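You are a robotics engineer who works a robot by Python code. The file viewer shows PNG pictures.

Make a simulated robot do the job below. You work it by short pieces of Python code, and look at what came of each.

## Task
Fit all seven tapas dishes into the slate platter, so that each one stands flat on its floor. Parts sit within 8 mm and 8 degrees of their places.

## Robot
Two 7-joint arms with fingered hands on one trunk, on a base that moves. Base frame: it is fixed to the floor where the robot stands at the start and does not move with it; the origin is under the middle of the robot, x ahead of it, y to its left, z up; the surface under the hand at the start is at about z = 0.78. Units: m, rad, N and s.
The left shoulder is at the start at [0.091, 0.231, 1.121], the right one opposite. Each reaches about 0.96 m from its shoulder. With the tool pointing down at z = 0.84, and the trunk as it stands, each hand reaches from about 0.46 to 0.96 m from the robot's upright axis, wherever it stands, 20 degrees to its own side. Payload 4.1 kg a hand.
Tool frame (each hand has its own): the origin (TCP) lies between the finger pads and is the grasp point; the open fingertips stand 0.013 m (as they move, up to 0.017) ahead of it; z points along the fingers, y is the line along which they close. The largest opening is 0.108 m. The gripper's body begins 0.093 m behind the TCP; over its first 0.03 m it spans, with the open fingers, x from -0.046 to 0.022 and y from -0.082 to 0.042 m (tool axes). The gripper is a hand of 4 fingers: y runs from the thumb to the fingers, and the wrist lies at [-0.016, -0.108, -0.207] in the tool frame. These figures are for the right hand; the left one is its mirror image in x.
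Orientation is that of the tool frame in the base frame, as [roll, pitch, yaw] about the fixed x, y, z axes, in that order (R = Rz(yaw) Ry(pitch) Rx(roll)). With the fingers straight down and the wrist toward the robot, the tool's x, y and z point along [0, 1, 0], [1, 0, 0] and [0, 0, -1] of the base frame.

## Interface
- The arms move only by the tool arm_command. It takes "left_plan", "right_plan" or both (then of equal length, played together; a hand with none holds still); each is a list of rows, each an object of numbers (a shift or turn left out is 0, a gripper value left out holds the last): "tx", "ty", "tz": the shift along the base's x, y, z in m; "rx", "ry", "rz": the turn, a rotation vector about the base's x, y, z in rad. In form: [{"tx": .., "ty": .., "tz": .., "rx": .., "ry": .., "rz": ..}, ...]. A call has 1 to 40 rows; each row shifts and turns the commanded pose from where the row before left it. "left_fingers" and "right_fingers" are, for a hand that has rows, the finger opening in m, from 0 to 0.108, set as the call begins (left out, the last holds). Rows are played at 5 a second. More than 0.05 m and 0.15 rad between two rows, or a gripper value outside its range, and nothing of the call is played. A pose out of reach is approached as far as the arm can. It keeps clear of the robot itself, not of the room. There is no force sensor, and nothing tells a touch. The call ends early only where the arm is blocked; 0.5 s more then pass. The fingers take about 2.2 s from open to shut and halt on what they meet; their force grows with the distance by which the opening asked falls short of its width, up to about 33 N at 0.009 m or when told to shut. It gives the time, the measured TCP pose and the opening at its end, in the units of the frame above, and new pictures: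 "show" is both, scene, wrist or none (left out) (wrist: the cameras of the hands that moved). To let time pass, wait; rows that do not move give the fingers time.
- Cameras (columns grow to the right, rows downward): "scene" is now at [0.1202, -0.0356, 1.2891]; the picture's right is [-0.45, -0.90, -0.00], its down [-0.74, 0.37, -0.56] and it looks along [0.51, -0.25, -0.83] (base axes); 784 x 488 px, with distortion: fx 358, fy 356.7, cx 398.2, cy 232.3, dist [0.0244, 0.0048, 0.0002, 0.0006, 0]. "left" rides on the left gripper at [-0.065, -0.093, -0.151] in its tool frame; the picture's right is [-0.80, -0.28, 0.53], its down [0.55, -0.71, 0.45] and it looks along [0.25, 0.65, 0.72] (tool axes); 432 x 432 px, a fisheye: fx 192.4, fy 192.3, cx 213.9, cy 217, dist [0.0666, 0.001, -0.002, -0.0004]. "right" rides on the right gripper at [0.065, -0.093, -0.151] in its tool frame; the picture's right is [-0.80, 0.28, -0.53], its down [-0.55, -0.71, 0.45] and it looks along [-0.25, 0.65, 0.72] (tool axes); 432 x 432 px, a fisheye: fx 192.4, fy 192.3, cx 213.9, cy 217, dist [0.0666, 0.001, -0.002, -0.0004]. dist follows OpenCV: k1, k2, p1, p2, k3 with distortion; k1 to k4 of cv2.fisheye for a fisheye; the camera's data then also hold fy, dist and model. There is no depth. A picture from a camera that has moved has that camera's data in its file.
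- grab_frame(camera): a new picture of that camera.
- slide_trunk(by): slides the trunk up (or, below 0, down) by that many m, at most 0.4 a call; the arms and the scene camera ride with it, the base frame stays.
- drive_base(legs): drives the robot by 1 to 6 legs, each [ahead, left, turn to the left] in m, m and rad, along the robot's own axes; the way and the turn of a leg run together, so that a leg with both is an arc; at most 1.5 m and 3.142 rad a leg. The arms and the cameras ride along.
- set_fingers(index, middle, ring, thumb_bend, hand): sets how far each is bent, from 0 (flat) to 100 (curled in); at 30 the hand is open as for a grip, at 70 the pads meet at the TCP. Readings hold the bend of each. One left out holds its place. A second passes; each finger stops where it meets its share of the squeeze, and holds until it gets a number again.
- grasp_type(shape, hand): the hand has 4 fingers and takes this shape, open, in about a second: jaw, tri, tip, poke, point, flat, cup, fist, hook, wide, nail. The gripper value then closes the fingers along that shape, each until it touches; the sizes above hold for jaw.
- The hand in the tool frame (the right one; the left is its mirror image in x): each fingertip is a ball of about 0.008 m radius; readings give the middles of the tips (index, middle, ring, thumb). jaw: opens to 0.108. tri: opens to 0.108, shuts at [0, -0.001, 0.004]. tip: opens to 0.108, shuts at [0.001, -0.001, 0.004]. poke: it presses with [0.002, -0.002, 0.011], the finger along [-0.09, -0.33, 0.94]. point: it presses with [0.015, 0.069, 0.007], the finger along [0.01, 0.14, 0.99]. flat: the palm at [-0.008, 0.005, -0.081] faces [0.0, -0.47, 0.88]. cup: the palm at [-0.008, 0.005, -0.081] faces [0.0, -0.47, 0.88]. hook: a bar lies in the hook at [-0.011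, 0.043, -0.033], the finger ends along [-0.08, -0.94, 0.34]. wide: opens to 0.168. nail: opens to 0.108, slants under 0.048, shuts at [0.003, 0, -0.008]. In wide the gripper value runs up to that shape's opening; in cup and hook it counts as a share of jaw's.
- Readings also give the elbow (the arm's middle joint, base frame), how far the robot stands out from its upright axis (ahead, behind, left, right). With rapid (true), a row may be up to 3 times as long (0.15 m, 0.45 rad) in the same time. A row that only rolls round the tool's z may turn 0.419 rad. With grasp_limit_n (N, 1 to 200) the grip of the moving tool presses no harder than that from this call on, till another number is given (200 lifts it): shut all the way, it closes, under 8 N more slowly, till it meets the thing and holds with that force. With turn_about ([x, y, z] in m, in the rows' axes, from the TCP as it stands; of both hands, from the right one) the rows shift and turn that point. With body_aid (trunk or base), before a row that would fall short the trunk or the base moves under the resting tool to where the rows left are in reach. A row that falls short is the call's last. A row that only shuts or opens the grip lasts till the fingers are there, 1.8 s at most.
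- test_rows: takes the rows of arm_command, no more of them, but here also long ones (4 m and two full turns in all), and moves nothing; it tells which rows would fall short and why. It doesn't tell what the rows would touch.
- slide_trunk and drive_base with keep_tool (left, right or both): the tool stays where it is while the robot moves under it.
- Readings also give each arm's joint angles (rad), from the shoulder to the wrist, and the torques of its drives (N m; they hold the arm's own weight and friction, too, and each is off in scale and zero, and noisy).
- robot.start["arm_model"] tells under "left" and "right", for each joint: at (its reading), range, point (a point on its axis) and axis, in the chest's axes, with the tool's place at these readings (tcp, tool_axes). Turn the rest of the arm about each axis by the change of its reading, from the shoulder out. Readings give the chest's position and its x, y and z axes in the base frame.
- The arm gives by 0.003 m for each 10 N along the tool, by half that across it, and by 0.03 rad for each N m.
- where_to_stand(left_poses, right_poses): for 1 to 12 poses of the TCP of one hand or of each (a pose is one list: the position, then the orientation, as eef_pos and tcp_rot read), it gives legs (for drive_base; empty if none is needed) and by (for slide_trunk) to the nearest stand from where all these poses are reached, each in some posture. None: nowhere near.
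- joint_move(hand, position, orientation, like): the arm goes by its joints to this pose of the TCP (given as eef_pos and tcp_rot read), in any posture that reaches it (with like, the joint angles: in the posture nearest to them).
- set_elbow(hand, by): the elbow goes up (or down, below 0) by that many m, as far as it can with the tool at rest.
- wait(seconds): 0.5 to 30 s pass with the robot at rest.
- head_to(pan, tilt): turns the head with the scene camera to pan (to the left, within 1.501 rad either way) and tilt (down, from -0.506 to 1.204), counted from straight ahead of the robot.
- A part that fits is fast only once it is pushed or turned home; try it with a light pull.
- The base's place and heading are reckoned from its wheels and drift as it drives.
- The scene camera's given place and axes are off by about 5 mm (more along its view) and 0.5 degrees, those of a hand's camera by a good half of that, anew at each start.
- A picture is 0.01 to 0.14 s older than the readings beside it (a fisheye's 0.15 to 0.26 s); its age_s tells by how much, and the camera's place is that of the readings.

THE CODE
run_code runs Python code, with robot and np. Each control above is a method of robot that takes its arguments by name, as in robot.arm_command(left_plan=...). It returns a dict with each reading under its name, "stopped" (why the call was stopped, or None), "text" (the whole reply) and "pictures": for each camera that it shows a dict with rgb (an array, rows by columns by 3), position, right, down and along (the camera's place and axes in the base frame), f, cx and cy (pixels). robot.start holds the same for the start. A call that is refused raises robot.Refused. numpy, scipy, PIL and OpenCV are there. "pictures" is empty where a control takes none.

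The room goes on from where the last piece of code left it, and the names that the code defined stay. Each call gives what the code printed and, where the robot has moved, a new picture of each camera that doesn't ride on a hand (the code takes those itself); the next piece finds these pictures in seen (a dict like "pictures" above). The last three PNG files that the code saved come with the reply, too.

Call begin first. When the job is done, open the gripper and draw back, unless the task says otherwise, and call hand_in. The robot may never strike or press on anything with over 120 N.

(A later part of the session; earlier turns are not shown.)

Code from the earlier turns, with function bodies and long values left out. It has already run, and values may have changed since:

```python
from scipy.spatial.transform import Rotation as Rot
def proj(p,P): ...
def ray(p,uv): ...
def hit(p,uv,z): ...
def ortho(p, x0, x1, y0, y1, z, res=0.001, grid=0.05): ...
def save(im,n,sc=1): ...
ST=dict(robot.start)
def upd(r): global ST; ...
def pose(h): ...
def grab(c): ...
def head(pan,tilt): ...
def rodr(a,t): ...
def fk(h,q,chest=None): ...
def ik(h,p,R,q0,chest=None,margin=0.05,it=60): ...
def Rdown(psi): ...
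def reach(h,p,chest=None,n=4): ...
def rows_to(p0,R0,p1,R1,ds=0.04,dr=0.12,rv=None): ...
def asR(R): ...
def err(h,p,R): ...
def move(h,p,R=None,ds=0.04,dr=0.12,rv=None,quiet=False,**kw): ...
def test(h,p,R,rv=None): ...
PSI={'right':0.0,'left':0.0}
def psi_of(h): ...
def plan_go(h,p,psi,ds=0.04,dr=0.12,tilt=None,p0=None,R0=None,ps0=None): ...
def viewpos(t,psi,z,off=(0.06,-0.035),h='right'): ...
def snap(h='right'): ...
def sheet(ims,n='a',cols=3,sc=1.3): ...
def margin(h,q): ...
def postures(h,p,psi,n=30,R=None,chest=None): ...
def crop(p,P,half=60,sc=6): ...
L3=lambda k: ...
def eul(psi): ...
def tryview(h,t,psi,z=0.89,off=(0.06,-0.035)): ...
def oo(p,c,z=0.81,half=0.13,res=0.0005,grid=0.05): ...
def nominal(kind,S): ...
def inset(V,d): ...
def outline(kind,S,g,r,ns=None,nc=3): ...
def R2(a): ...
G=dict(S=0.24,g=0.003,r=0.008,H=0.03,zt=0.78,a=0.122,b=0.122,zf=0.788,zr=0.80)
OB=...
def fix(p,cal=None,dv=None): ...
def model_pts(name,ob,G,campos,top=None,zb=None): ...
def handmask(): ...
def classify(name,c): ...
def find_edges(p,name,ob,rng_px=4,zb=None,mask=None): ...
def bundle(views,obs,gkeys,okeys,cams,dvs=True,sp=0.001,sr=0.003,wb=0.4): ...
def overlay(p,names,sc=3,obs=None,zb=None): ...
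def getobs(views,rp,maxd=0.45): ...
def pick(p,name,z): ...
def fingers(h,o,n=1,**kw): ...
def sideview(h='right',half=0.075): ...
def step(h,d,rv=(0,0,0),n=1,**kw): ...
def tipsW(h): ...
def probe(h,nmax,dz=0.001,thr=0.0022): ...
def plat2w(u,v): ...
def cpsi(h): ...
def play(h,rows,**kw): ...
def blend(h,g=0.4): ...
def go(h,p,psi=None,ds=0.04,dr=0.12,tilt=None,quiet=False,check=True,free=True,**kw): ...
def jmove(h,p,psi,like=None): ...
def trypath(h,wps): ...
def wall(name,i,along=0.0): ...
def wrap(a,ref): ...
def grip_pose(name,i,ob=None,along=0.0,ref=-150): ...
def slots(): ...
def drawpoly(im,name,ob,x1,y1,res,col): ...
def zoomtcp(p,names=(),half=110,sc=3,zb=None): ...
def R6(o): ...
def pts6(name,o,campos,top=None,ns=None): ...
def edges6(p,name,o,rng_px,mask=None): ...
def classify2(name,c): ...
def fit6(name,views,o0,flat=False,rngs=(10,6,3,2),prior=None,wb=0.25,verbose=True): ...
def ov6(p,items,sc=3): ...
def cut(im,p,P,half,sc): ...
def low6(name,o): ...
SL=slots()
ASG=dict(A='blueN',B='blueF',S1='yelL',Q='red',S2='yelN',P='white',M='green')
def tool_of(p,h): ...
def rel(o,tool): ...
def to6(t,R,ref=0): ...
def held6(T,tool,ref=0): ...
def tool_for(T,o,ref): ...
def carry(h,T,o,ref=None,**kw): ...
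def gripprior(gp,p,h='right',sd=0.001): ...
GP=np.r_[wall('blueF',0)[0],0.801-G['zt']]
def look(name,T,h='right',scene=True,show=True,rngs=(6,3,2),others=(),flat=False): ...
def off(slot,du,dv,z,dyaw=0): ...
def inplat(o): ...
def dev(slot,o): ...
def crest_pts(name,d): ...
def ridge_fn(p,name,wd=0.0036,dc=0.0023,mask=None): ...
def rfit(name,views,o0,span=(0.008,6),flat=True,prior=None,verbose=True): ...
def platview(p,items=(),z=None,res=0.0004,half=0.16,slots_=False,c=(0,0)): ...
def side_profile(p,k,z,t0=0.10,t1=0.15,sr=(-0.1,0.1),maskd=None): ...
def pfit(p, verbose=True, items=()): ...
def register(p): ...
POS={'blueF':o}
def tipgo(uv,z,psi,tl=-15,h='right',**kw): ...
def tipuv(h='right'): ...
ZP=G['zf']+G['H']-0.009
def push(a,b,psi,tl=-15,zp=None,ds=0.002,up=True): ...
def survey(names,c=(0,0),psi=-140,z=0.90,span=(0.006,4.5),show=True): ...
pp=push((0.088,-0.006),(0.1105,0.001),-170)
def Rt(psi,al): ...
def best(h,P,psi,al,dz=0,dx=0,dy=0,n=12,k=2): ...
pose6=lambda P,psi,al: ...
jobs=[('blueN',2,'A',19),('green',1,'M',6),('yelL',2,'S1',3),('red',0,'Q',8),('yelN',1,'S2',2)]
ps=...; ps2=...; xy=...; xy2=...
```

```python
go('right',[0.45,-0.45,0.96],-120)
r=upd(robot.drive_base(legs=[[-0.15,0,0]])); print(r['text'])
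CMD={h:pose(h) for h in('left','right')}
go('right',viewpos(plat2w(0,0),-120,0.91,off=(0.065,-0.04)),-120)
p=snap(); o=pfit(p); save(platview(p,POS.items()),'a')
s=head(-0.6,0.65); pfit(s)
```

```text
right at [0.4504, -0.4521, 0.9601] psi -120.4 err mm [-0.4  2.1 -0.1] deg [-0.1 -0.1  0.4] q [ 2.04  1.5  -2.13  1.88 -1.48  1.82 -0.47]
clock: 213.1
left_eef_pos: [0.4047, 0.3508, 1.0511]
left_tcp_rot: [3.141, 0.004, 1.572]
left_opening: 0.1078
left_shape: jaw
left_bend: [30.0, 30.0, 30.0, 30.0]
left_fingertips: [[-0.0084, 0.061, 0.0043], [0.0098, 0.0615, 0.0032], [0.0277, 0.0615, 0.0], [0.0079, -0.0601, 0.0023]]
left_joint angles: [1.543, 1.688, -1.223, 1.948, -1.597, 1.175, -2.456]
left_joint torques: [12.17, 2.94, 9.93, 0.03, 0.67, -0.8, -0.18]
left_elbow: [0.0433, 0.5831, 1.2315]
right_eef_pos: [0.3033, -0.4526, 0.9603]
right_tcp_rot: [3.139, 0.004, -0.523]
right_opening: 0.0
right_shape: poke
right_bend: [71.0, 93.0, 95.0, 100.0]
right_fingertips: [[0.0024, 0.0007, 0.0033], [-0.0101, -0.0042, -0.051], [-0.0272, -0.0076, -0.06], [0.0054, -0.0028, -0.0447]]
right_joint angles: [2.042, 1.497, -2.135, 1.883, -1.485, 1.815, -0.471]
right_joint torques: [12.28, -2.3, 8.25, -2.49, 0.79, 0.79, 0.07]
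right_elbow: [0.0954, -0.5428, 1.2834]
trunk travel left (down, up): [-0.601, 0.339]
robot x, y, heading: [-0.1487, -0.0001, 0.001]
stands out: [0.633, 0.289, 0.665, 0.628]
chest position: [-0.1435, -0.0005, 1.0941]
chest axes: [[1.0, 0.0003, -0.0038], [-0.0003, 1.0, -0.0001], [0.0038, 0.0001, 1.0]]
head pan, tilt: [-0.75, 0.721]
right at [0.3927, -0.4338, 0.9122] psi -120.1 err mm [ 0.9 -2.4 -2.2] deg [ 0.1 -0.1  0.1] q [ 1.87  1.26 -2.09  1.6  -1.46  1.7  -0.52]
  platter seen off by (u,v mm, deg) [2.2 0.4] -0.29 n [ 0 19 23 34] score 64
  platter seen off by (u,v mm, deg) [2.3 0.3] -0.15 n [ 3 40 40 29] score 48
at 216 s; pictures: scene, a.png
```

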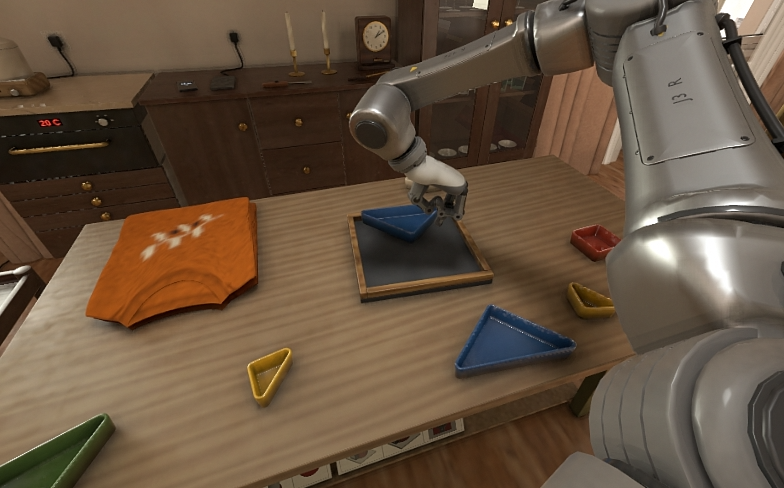

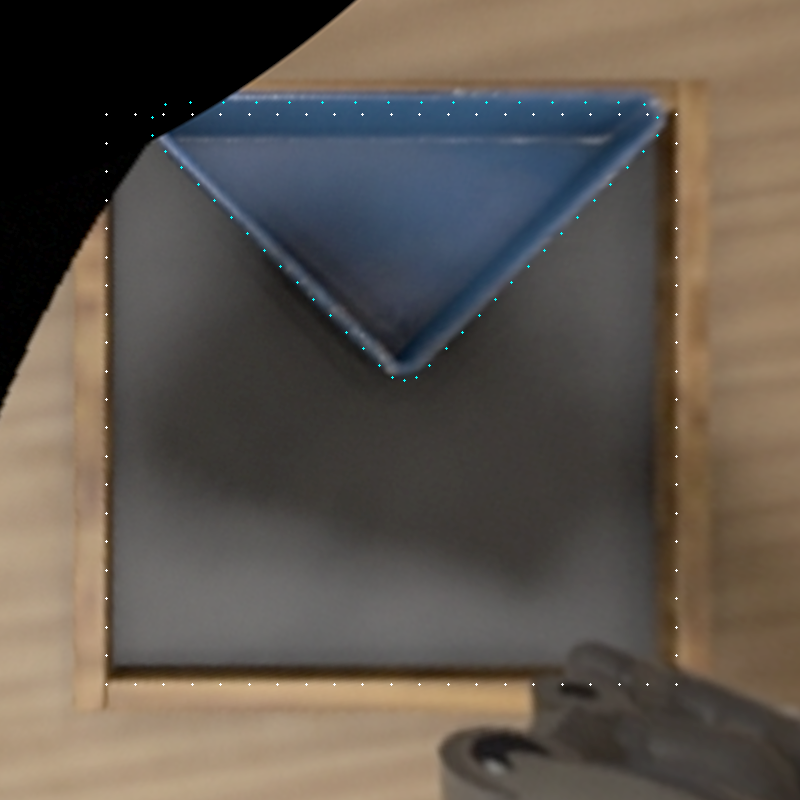

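```python
def shift_world(on):
    global SL
    o0=np.array(OB['plat']); da=on[2]-o0[2]; R=R2(np.radians(da))
    for D in (OB,POS):
        for k in D:
            v=np.array(D[k],float); v[:2]=R@(v[:2]-o0[:2])+on[:2]; v[2]+=da; D[k]=v
    SL=slots()
o=np.array(OB['plat']); o[:2]+=R2(np.radians(o[2]))@np.array([0.0021,0.0003]); o[2]-=0.22; shift_world(o)
upd(robot.grasp_type(shape='tri',hand='right')); fingers('right',0.02)
def hover(name,w,al,along=0.0,ref=-150,z=0.85,h='right',span=(0.006,4.5)):
    xy,ps=grip_pose(name,w,along=along,ref=ref); tl=(np.radians(al),0,0)
    go(h,[*xy,z],ps,tilt=tl); p=snap(h)
    o=rfit(name,[p],[*OB[name][:3],G['zt'],0,0],span); print('  was',np.round(OB[name],4)); OB[name]=o[:3].copy()
    save(ov6(p,[(name,o)],2),'a'); return p
def grasp(name,w,al,zg,along=0.0,ref=-150,h='right',lift=0.015):
    global GP
    xy,ps=grip_pose(name,w,along=along,ref=ref); tl=(np.radians(al),0,0)
    go(h,[*xy,0.826],ps,tilt=tl,ds=0.01,check=2); go(h,[*xy,zg],ps,tilt=tl,ds=0.006)
    fingers(h,0.0); upd(robot.wait(seconds=0.8)); print(ST[h+'_fingertips'],ST[h+'_eef_pos'])
    GP=np.r_[wall(name,w,along)[0],zg-G['zt']]
    T=rel([*OB[name][:3],G['zt'],0,0],(CMD[h][0],CMD[h][1].as_matrix()))
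    step(h,(0,0,lift),n=4); return T
def look(name,T,h='right',flat=False,span=(0.004,6),others=True):
    p=snap(h); s=grab('scene'); tool=tool_of(p,h); o0=held6(T,tool)
    if flat:
        o1=o0.copy(); o1[3:]=[G['zf'] if flat is True else flat,0,0]; o=rfit(name,[p],o1,span)
    else:
        pr=gripprior(GP,p,h)
        o=rfit(name,[p],o0,span,flat=False,prior=pr)
    print('  pred',np.round(o0,4).tolist(),'low/high',np.round(low6(name,o),4),'tips',ST[h+'_fingertips'])
    it=[(name,o)]+[(k,v) for k,v in POS.items() if k!=name and others]
    save(np.hstack([ov6(p,it,2),cut(ov6(s,it,6),s,(o[0],o[1],o[3]),72,6)]),'a')
    return o,rel(o,tool),p,s
xy,ps=grip_pose('blueN',2)
go('right',[0.27,-0.46,0.92],-80,tilt=(np.radians(18),0,0))
p=hover('blueN',2,18)
xy2,ps2=grip_pose('blueN',2,SL['A'])
```

```text
right at [0.2702, -0.4609, 0.9195] psi -79.7 err mm [-0.2  0.9  0.5] deg [-0.3  0.4 -0.2] q [ 1.97  1.88 -2.05  2.08 -1.66  1.45 -1.23]
right at [0.1951, -0.4582, 0.8522] psi -67.2 err mm [-0.2  0.1 -2.2] deg [-0.1  0.1 -0.2] q [ 1.83  2.05 -2.1   2.29 -1.87  1.29 -1.36]
blueN ridge [0.1735, -0.4081, -22.2543, 0.7815, 0.0, 0.0] score 0.201
  was [  0.1749  -0.4102 -22.3779]
at 223 s; pictures: scene, a.png
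```

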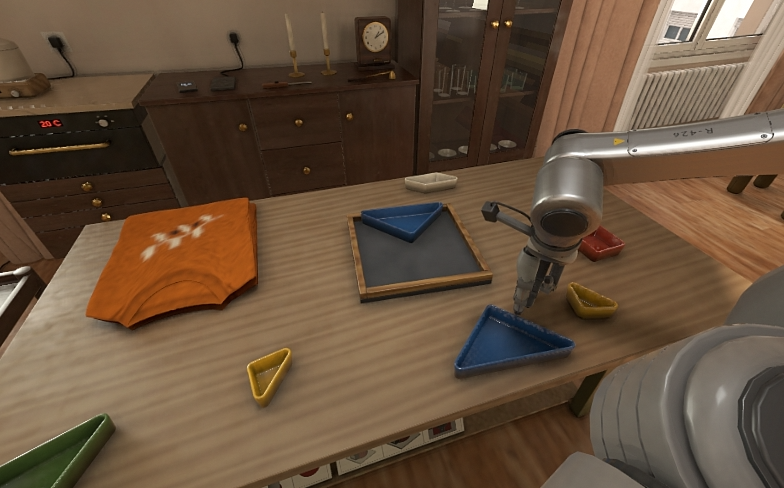

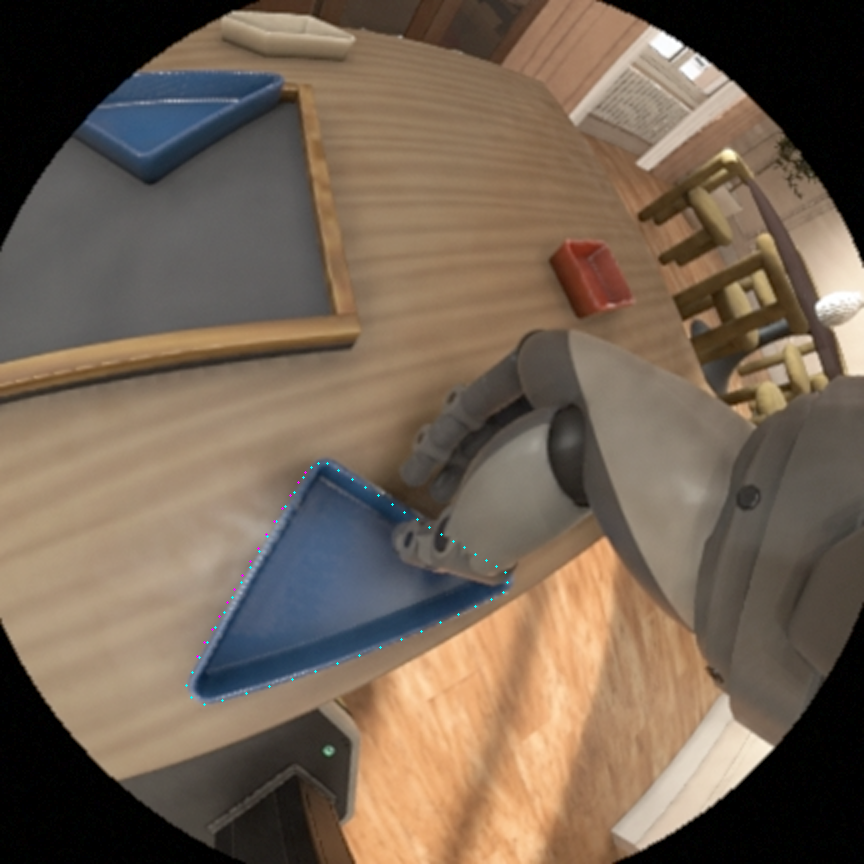

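```python
o=fit6('blueN',[p],[*OB['blueN'],G['zt'],0,0],flat=True,rngs=(4,2)); OB['blueN']=o[:3].copy()
TH=grasp('blueN',2,19,0.801)
p=snap(); s=grab('scene')
o=fit6('blueN',[p],held6(TH,tool_of(p,'right')),prior=gripprior(GP,p)); o=fit6('blueN',[p,s],o,rngs=(4,2),prior=gripprior(GP,p)); print(low6('blueN',o),ST['right_fingertips'])
save(np.hstack([ov6(p,[('blueN',o)],2),cut(ov6(s,[('blueN',o)],5),s,(o[0],o[1],o[3]),86,5)[:860].repeat(1,0)[np.clip(np.arange(864),0,859)]]),'a')
```

```text
blueN fit [0.1734, -0.4119, -22.5127, 0.7815, 0.0, 0.0] n [56] med 0.16 sd [0.5 0.4 0.4]
right at [0.1936, -0.4602, 0.8261] psi -67.8 err mm [-0.3  0.3 -0.1] deg [ 0.  -0.1  0.3] q [ 1.78  2.01 -2.14  2.27 -1.9   1.21 -1.31]
right at [0.1936, -0.4618, 0.7994] psi -67.8 err mm [-0.3  1.9  1.6] deg [ 0.  -0.1  0.3] q [ 1.72  1.95 -2.18  2.26 -1.96  1.13 -1.25]
[[0.0091, 0.0049, 0.005], [-0.0095, 0.0061, 0.0035], [-0.0273, -0.0039, -0.0709], [0.0008, -0.0092, 0.0032]] [0.1939, -0.4619, 0.7996]
blueN fit [0.1701, -0.4063, -21.8128, 0.7997, 2.2229, 4.5315] n [59] med 0.11 sd [0.4 0.4 0.2 0.6 0.8 1. ]
blueN fit [0.1715, -0.4061, -21.8903, 0.8014, 1.4041, 1.7648] n [53, 42] med 0.17 sd [0.2 0.2 0.2 0.3 0.5 0.6]
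(np.float64(0.7986218610106943), np.float64(0.8038731564888696)) [[0.0098, 0.0046, 0.0049], [-0.0091, 0.0056, 0.0038], [-0.0273, -0.0039, -0.0709], [0.0008, -0.0092, 0.0032]]
at 229 s; pictures: scene, a.png
```

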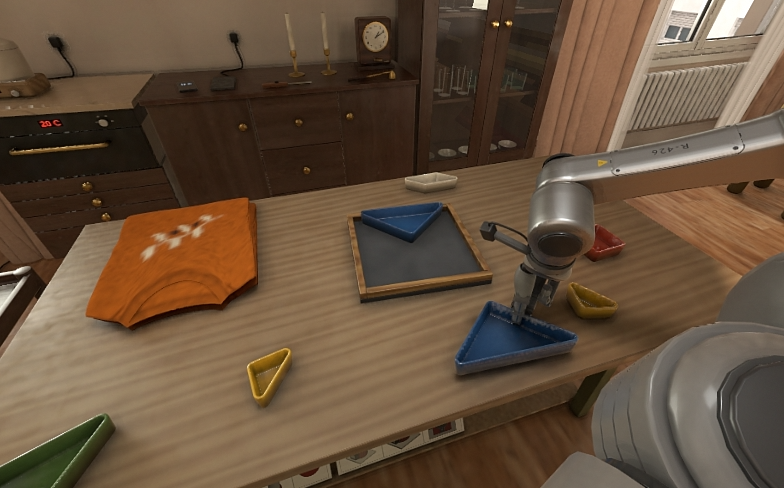

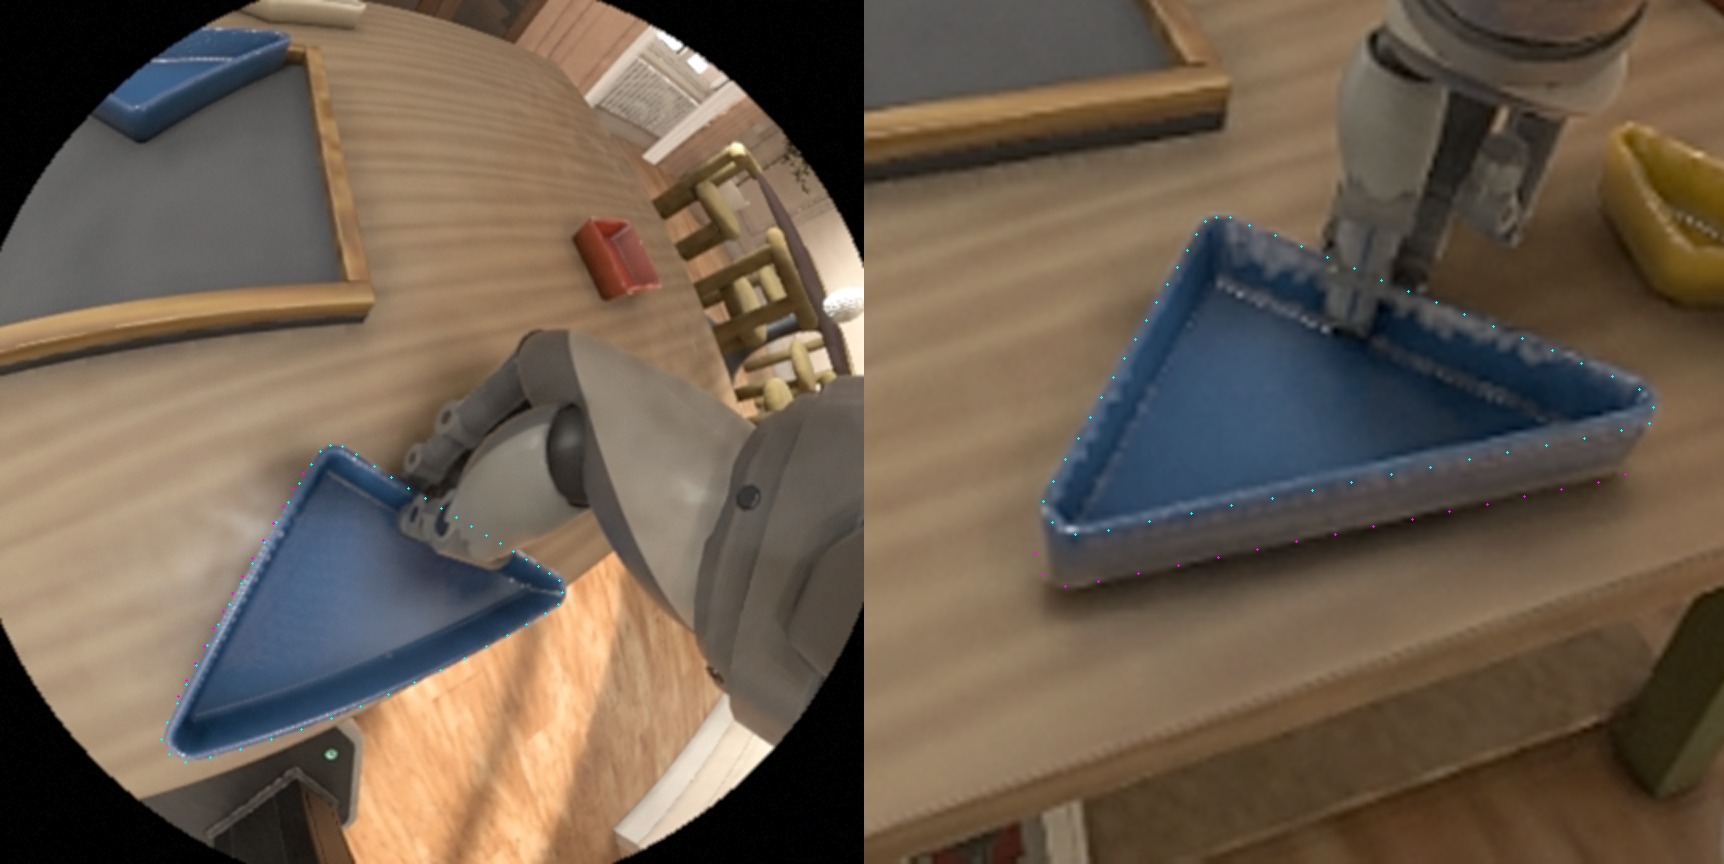

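```python
tool=tool_of(p,'right'); TH=rel(o,tool)
T0=TH; print(tool_for(TH,[*o[:4],0,0],-60))
carry('right',TH,[*o[:3],0.855,0,0],ds=0.008)
carry('right',TH,[0.36,-0.39,-60,0.86,0,0],ds=0.012,dr=0.06)
carry('right',TH,off('A',-0.011,-0.006,0.855),ds=0.012,dr=0.06)
carry('right',TH,off('A',-0.011,-0.006,0.835),ds=0.006)
o,TH,p,s=look('blueN',TH); print(dev('A',o))
register(p); save(np.hstack([platview(p,[('blueN',o)]+list(POS.items())),platview(s,[('blueN',o)]+list(POS.items()))]),'b')
```

```text
(array([ 0.19223189, -0.45942757,  0.81755586]), np.float64(-67.07818348621791), array([0.29507151, 0.01345256, 0.00199929]))
right at [0.1912, -0.4601, 0.8722] psi -67.2 err mm [ 1.   0.7 -1. ] deg [-0.1 -0.1  0.1] q [ 1.8   2.09 -2.    2.31 -1.84  1.34 -1.38]
right at [0.3455, -0.4426, 0.8758] psi -105.0 err mm [-2.1 -2.1  0.4] deg [ 0.   0.1 -0.1] q [ 1.76  1.57 -1.98  1.87 -1.58  1.42 -0.73]
right at [0.4362, -0.3799, 0.8703] psi -158.2 err mm [ 1.1 -1.4  0.9] deg [ 0.  -0.1 -0.1] q [ 1.7   1.23 -1.96  1.46 -1.18  1.51  0.03]
right at [0.4376, -0.3816, 0.8515] psi -158.0 err mm [-0.3  0.3 -0.3] deg [ 0.2 -0.1 -0.2] q [ 1.66  1.21 -1.96  1.45 -1.19  1.48  0.04]
blueN ridge [0.4902, -0.3614, -112.78, 0.8347, 2.9272, -1.6877] score 0.388
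  pred [0.4911, -0.3618, -112.885, 0.8353, -0.2147, 0.0693] low/high [0.8305 0.8376] tips [[0.0098, 0.0053, 0.0044], [-0.009, 0.0056, 0.0041], [-0.0273, -0.0039, -0.0709], [0.0008, -0.0092, 0.0032]]
[-11.8  -6.    0.3]
  platter seen off by (u,v mm, deg) [0.3 0.3] 0.47 n [ 3  1 13 40] score 47
at 240 s; pictures: scene, a.png, b.png
```

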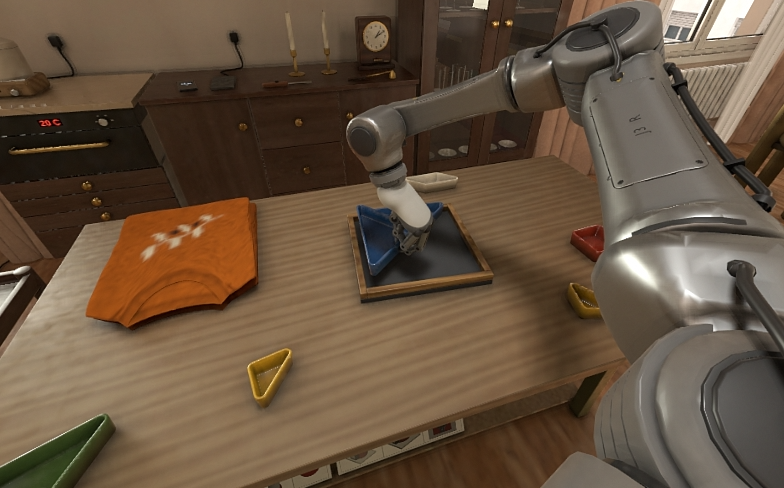

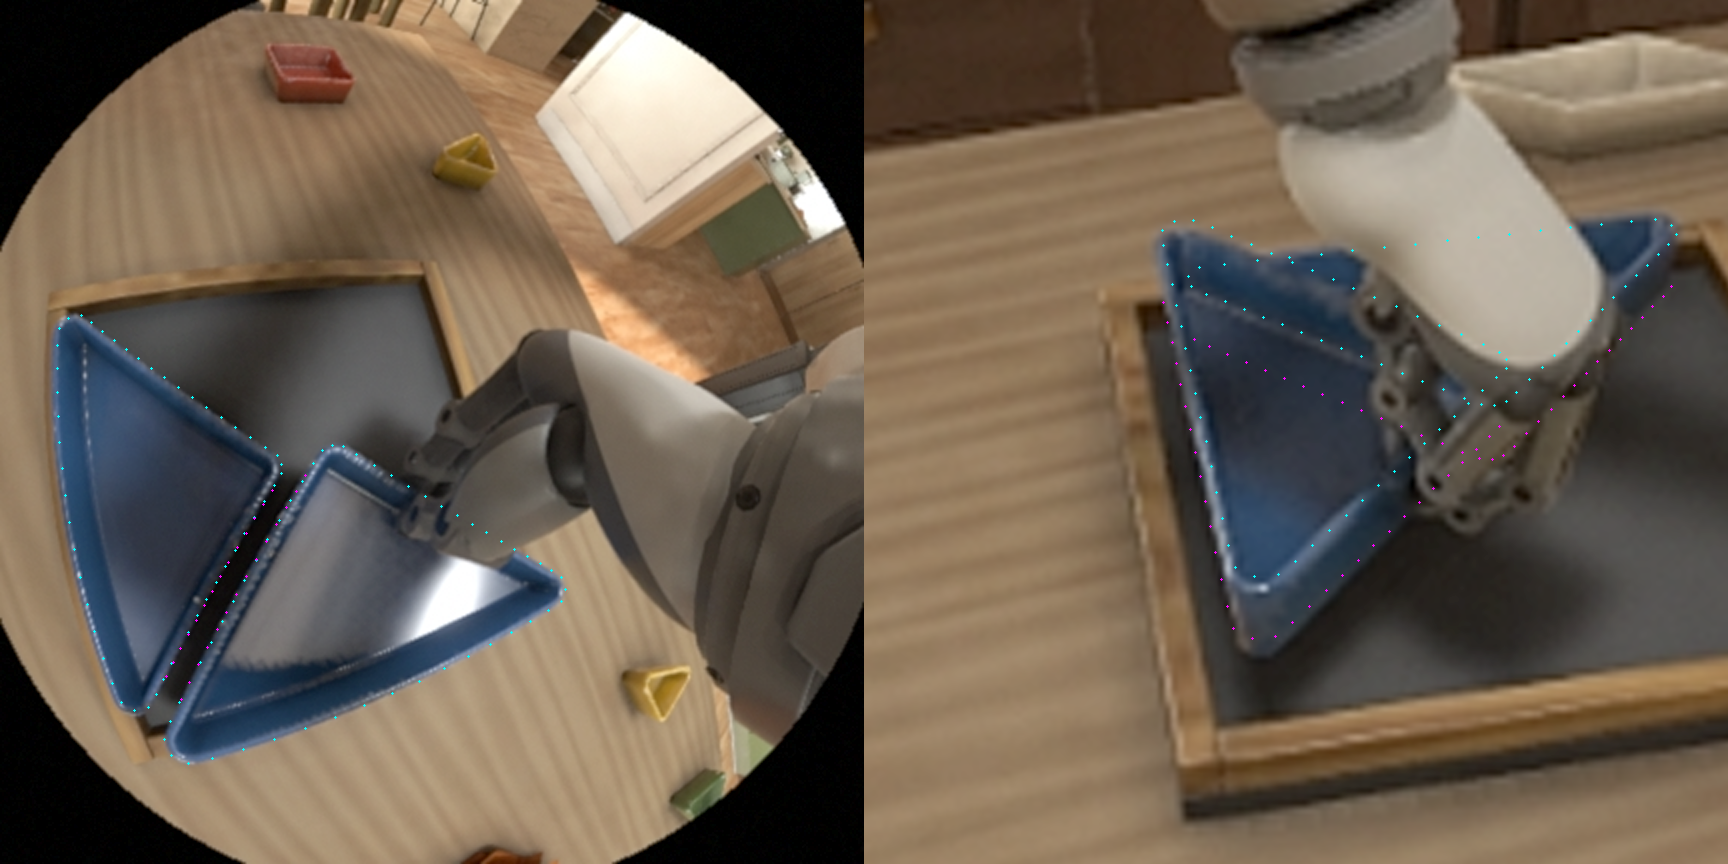

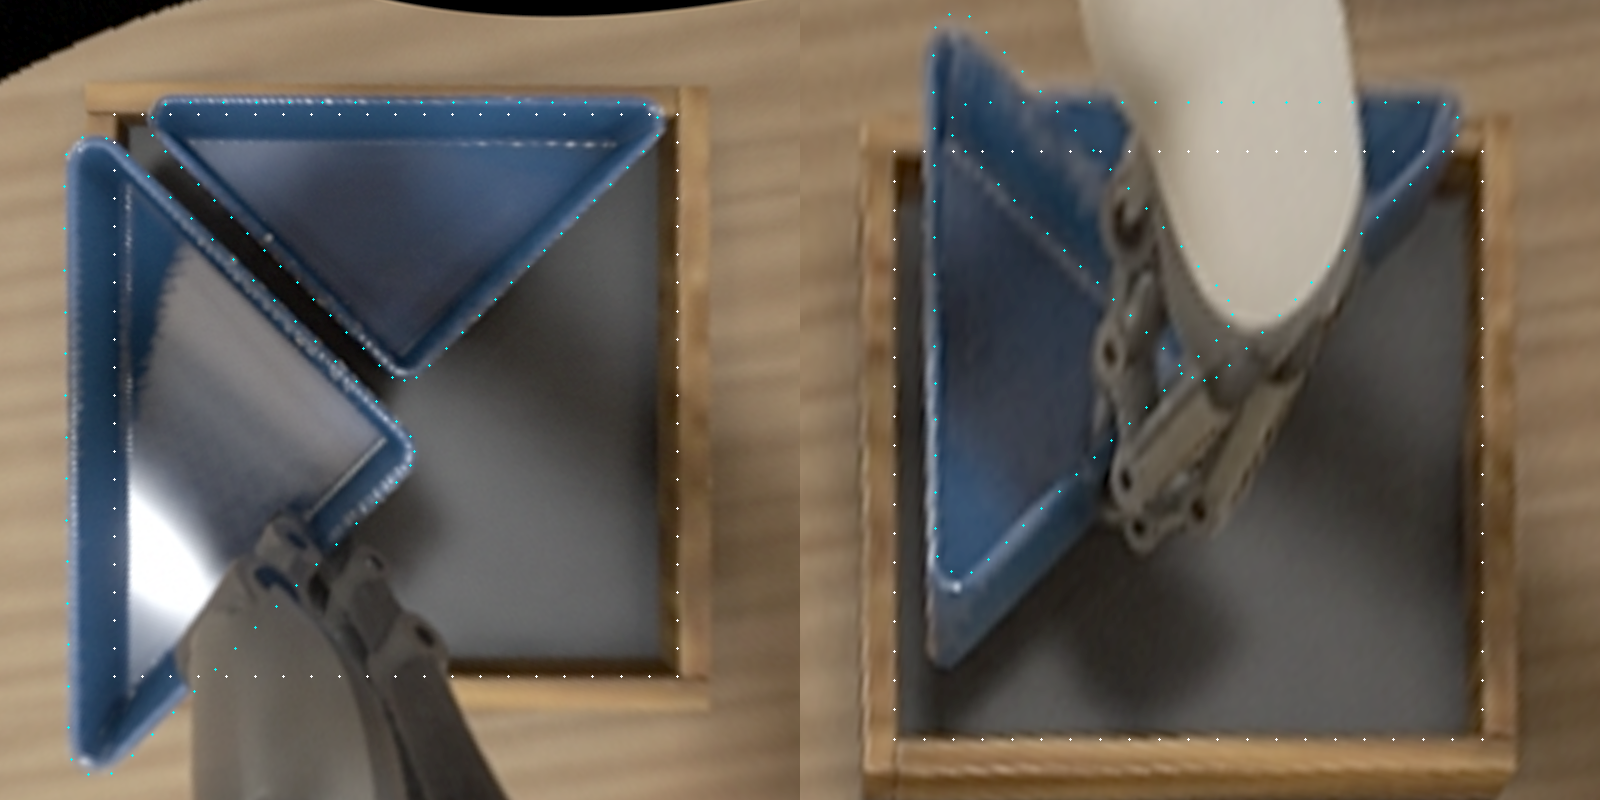

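```python
def nudge(du,dv,dz=0.0,dyaw=0.0,about=None,h='right',ds=0.003):
    P,R=CMD[h]; d=np.r_[R2(np.radians(OB['plat'][2]))@np.array([du,dv]),dz]
    if dyaw and about is not None:
        r=P[:2]-np.array(about[:2]); d[:2]+=R2(np.radians(dyaw))@r-r
    n=int(max(1,np.ceil(np.linalg.norm(d)/ds),np.ceil(abs(dyaw)/1.5)))
    step(h,d,(0,0,np.radians(dyaw)),n=n); PSI[h]+=dyaw
    print('nudged',ST[h+'_eef_pos'],'lag mm',np.round((np.array(ST[h+'_eef_pos'])-CMD[h][0])*1e3,1))
nudge(0,0,0.8165-CMD['right'][0][2],ds=0.005)
nudge(0.006,0.003,0)
o,TH,p,s=look('blueN',TH); print(dev('A',o))
register(p); o2=rfit('blueN',[p],[*o[:3],G['zf']+0.003,0,0],(0.004,3)); print(dev('A',o2)); save(np.hstack([platview(p,[('blueN',o2)]+list(POS.items())),platview(s,[('blueN',o2)]+list(POS.items()))]),'b')
```

```text
nudged [0.4372, -0.3823, 0.8163] lag mm [-0.2 -0.9 -0.2]
nudged [0.4427, -0.3808, 0.814] lag mm [-1.4  0.2 -2.5]
blueN ridge [0.4956, -0.3593, -113.0012, 0.8002, 4.4815, -3.431] score 0.448
  pred [0.4954, -0.3607, -112.78, 0.797, 2.9272, -1.6877] low/high [0.7933 0.8061] tips [[0.0098, 0.0053, 0.0044], [-0.009, 0.0056, 0.0041], [-0.0273, -0.0039, -0.0709], [0.0008, -0.0092, 0.0032]]
[-7.7 -1.9  0.1]
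  platter seen off by (u,v mm, deg) [-0.2  0.9] 0.28 n [ 2  3 14 40] score 47
blueN ridge [0.4961, -0.3612, -112.7889, 0.7978, 0.0, 0.0] score 0.392
[-6.5 -3.5  0.3]
at 243 s; pictures: scene, a.png, b.png
```

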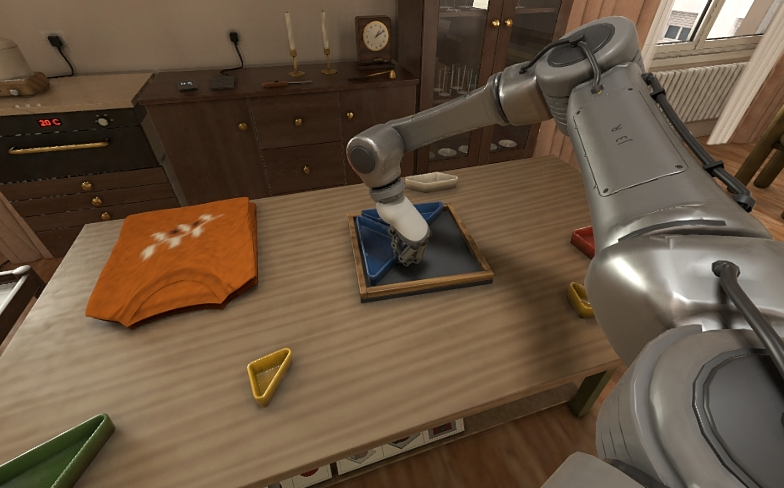

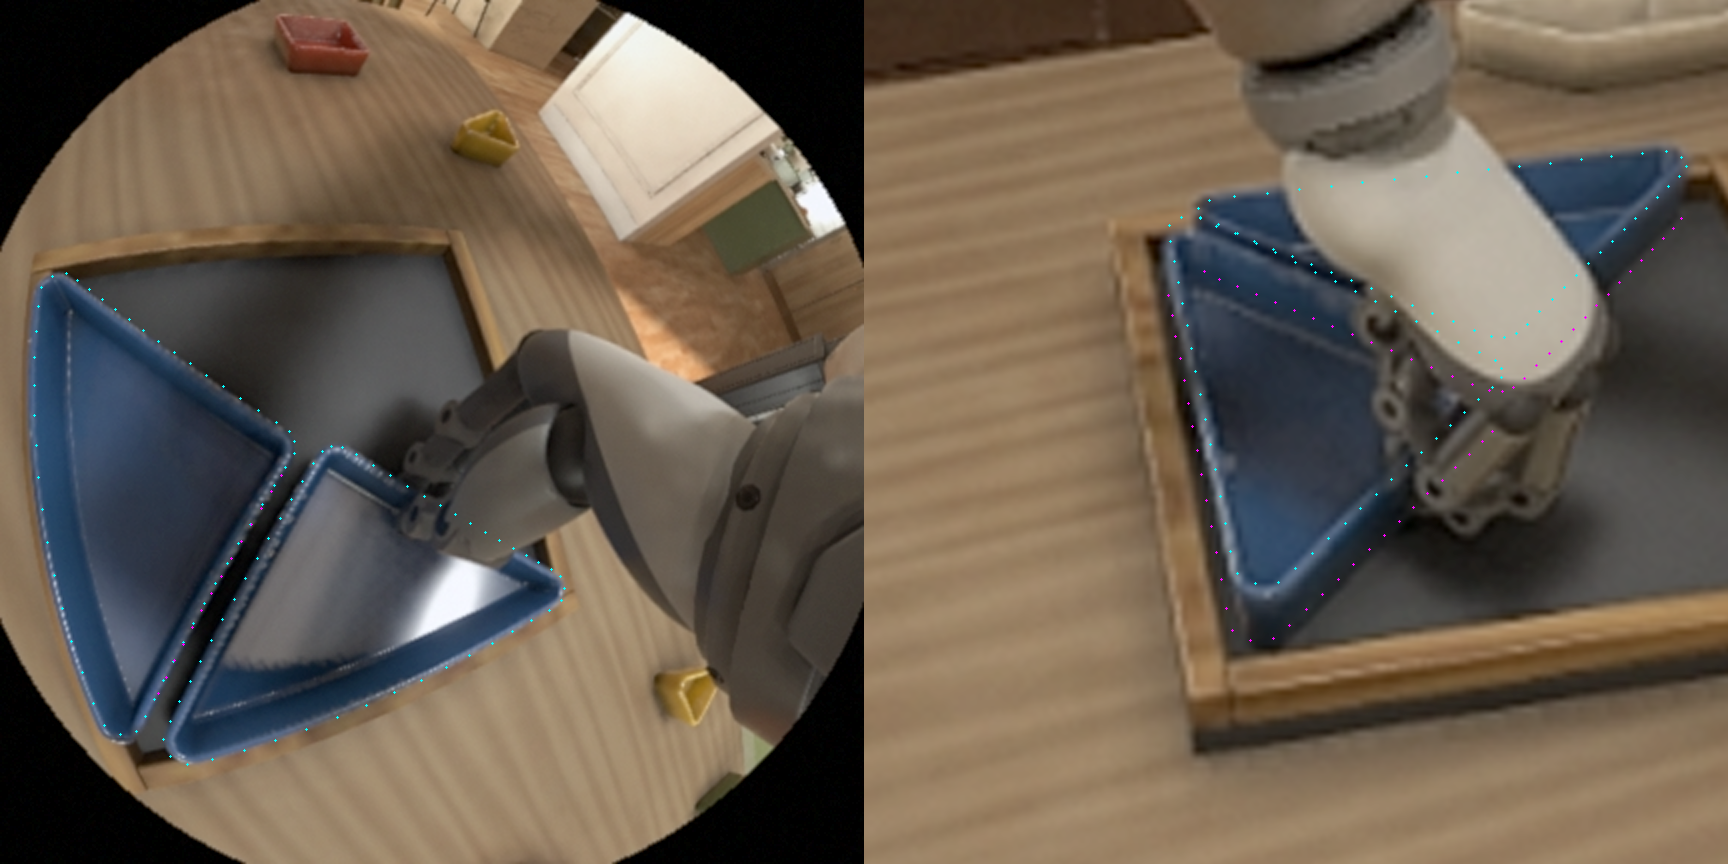

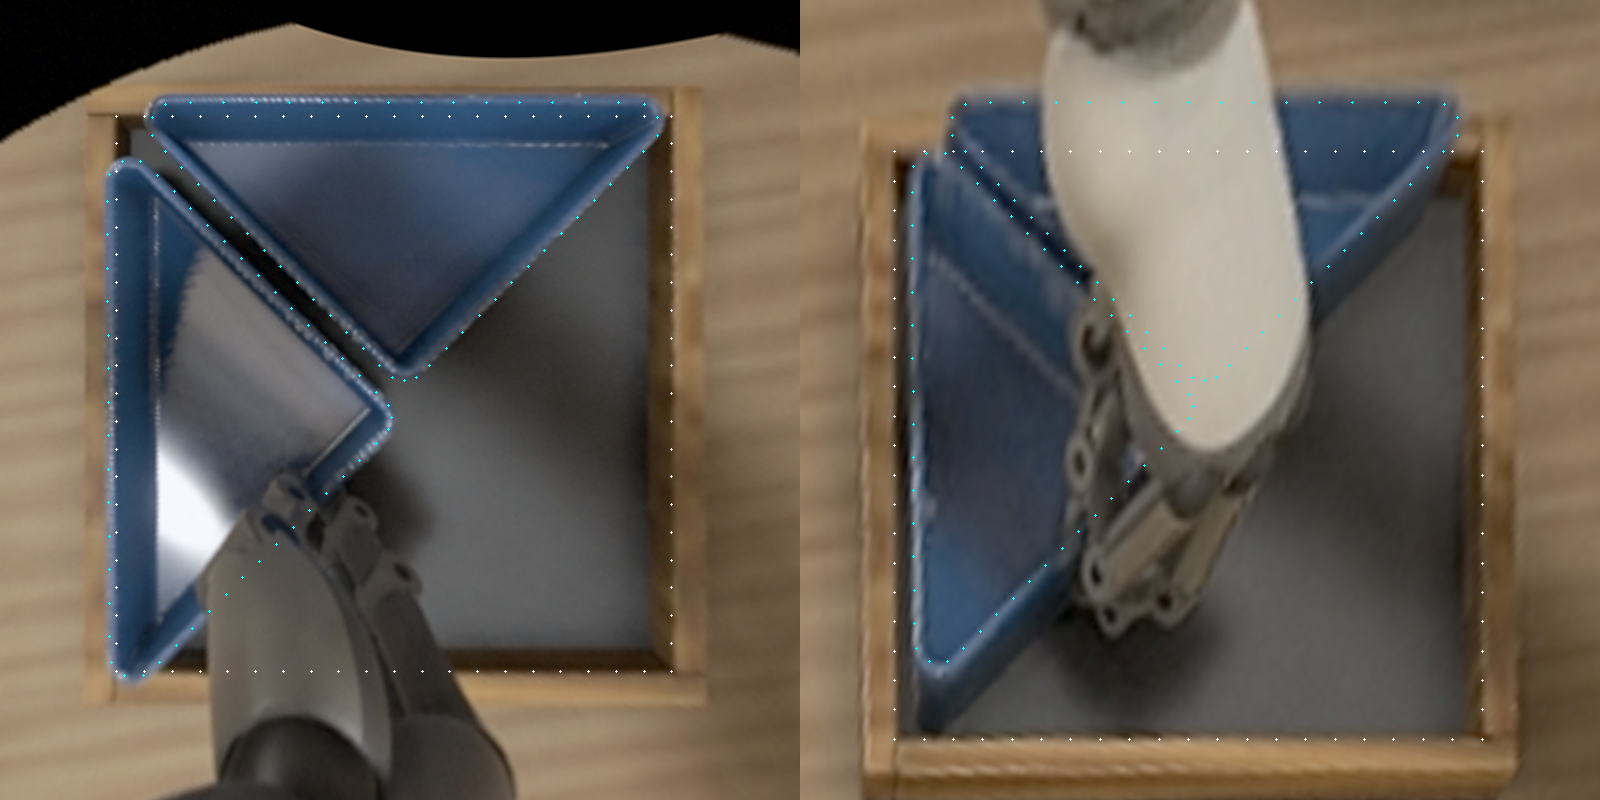

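```python
nudge(0.008,0.005,0)
nudge(0,0,-0.003,ds=0.001)
p=snap(); print(ST['right_fingertips'])
def release(o=0.014,up=0.045,h='right'):
    fingers(h,o); upd(robot.wait(seconds=0.5)); print('open',ST[h+'_fingertips']); p=snap(h)
    step(h,(0,0,up),n=6); return p
pb=release()
POS['blueN']=off('A',0.001,0.0015,G['zf'])
survey(['blueF','blueN'],(0.02,0.03),-140)
save(np.hstack([platview(p,POS.items()),platview(pb,POS.items())]),'a')
```

```text
nudged [0.4523, -0.3795, 0.8158] lag mm [-1.1  0.1 -0.7]
nudged [0.4515, -0.3794, 0.8139] lag mm [-1.9  0.2  0.4]
[[0.0098, 0.0053, 0.0044], [-0.009, 0.0056, 0.0041], [-0.0273, -0.0039, -0.0709], [0.0008, -0.0092, 0.0032]]
open [[0.0086, 0.0147, 0.0047], [-0.009, 0.015, 0.0043], [-0.0269, -0.0076, -0.0609], [0.0002, -0.016, 0.0029]]
  platter seen off by (u,v mm, deg) [1.1 1.3] 0.08 n [ 1  1 17 40] score 46
blueF ridge [0.5455, -0.4681, 156.8896, 0.7948, 0.0, 0.0] score 0.522
    B blueF dev u,v,yaw [ 0.4 -2.  -0.1]
blueN ridge [0.504, -0.3589, -113.1828, 0.7948, 0.0, 0.0] score 0.564
    A blueN dev u,v,yaw [-0.2  1.7 -0.1]
at 252 s; pictures: scene, b.png, a.png
```

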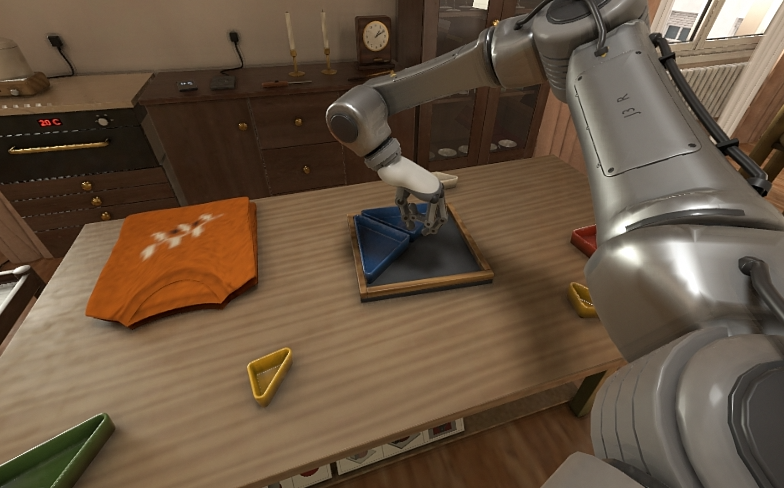

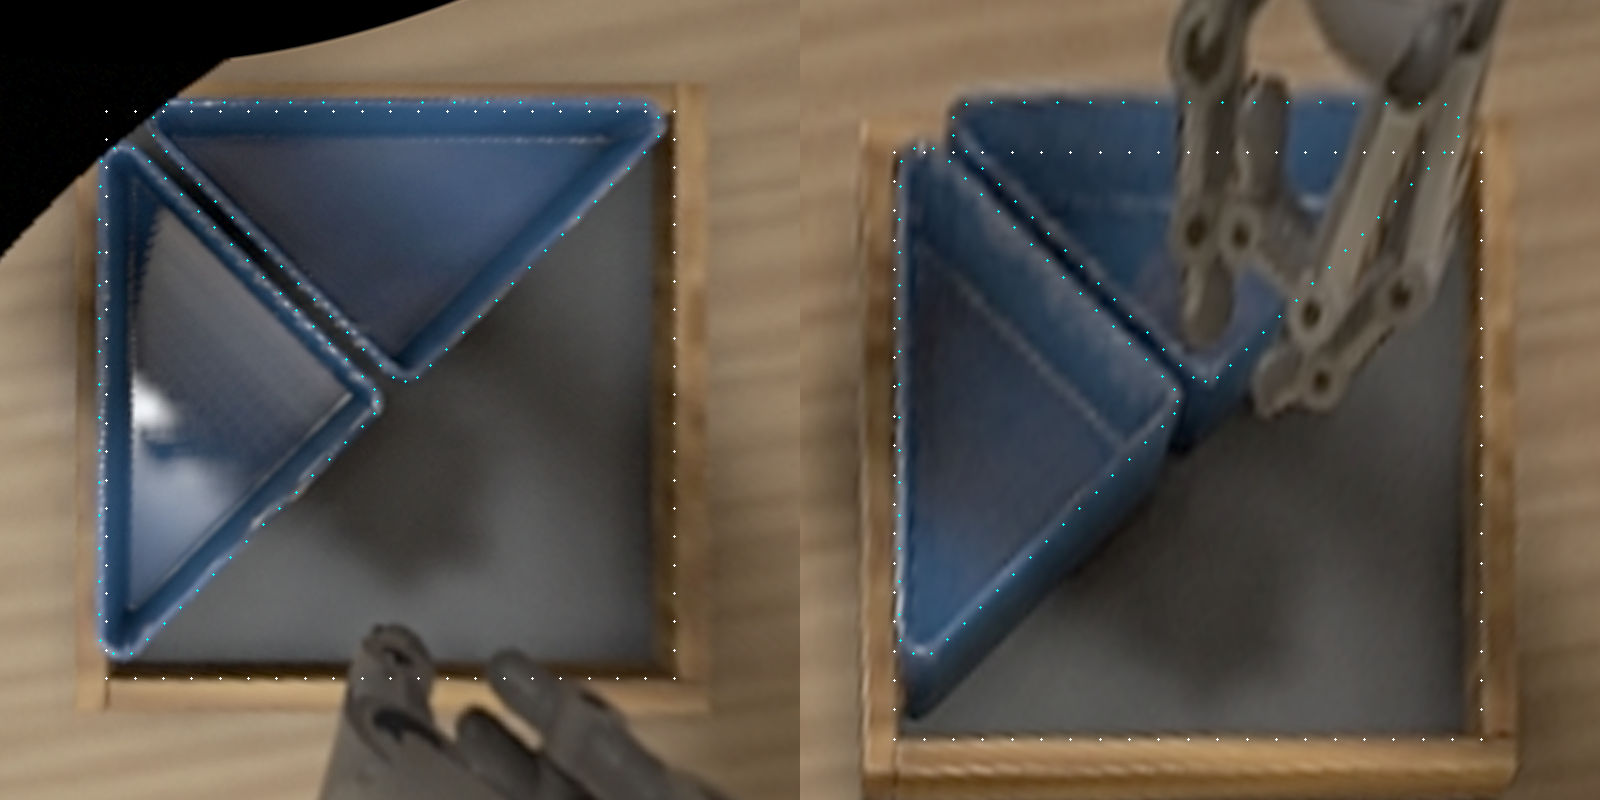

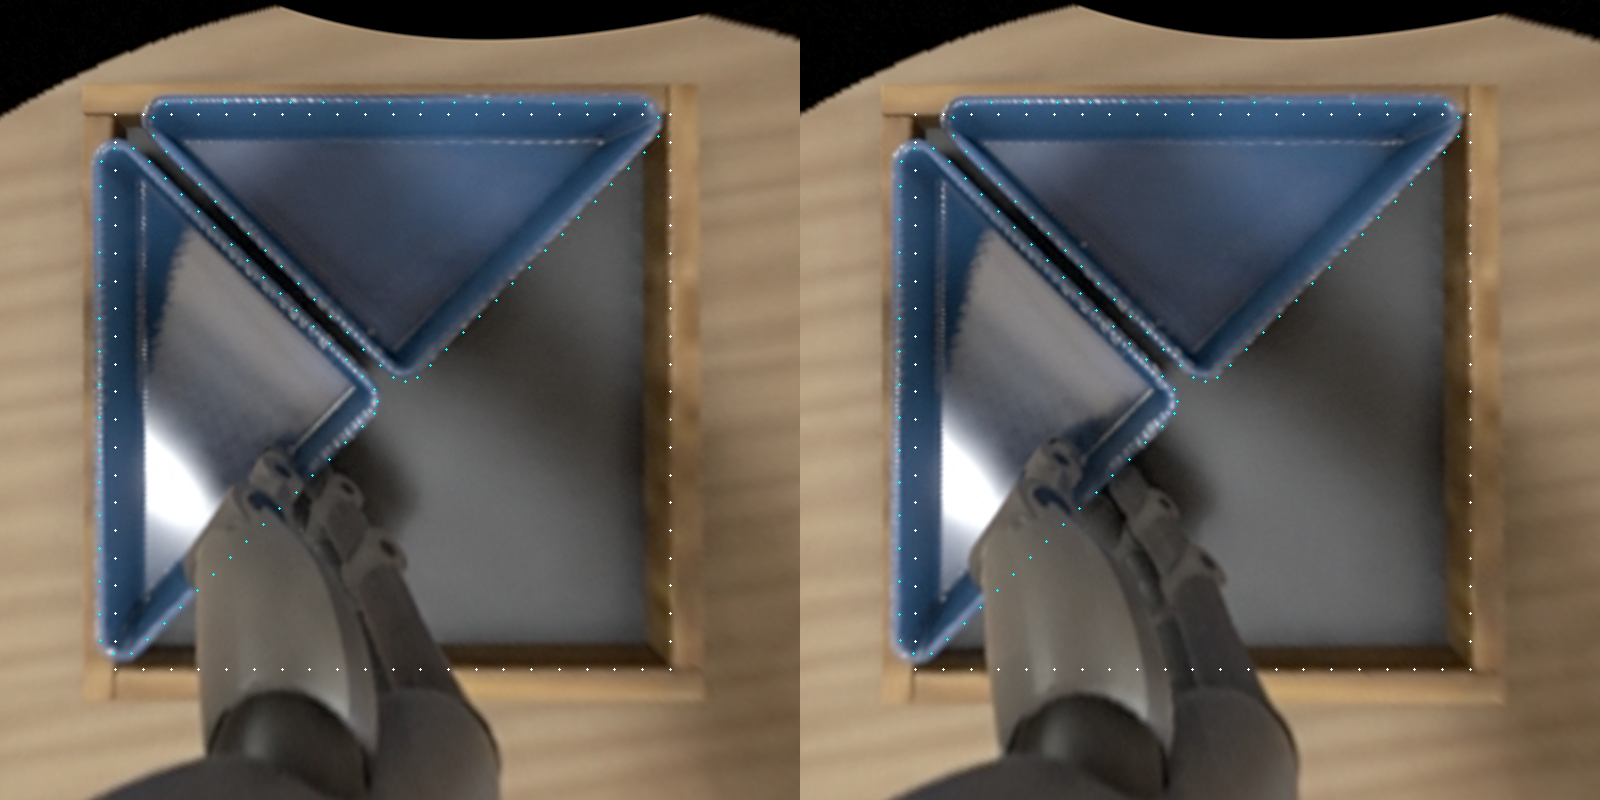

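```python
go('left',[0.30,0.58,1.12],20)
fingers('right',0.02)
go('right',[0.42,-0.25,0.93],-60)
xy,ps=grip_pose('green',1,ref=0); xy2,ps2=grip_pose('green',1,SL['M'],ref=0); print(xy,ps,xy2,ps2)
trypath('right',[([0.42,0.0,0.92],-10),([*xy,0.88],ps),([*xy,0.8],ps),([*xy,0.88],ps),([0.42,-0.1,0.88],10),([*xy2,0.88],ps2),([*xy2,0.815],ps2)])
s=head(0.0,0.7)
```

```text
left at [0.2982, 0.5784, 1.1193] psi 19.8 err mm [1.8 1.6 0.7] deg [ 0.2 -0.1  0.2] q [ 1.51  2.15 -1.24  1.74 -1.4   1.24 -2.8 ]
right at [0.4193, -0.2496, 0.9303] psi -60.0 err mm [ 0.7 -0.4 -0.3] deg [ 0.2 -0.3 -0. ] q [ 1.96  1.06 -1.92  1.91 -1.73  1.52 -0.92]
[0.4047644  0.19842737] 2.6376099354262124 [ 0.38876388 -0.46809043] 21.94584358159176
[3, 6, 7, 8, 11, 15, 16] right hand would fall short: row 15, 16 (row 15: joint 7 at its end (1 is at the shoulder); short by 0.08 m and 0.035 rad; another posture of the arm reaches the last pose; with body_aid the robot looks for a place from which the rows are in reach)
at 260 s; pictures: scene
```

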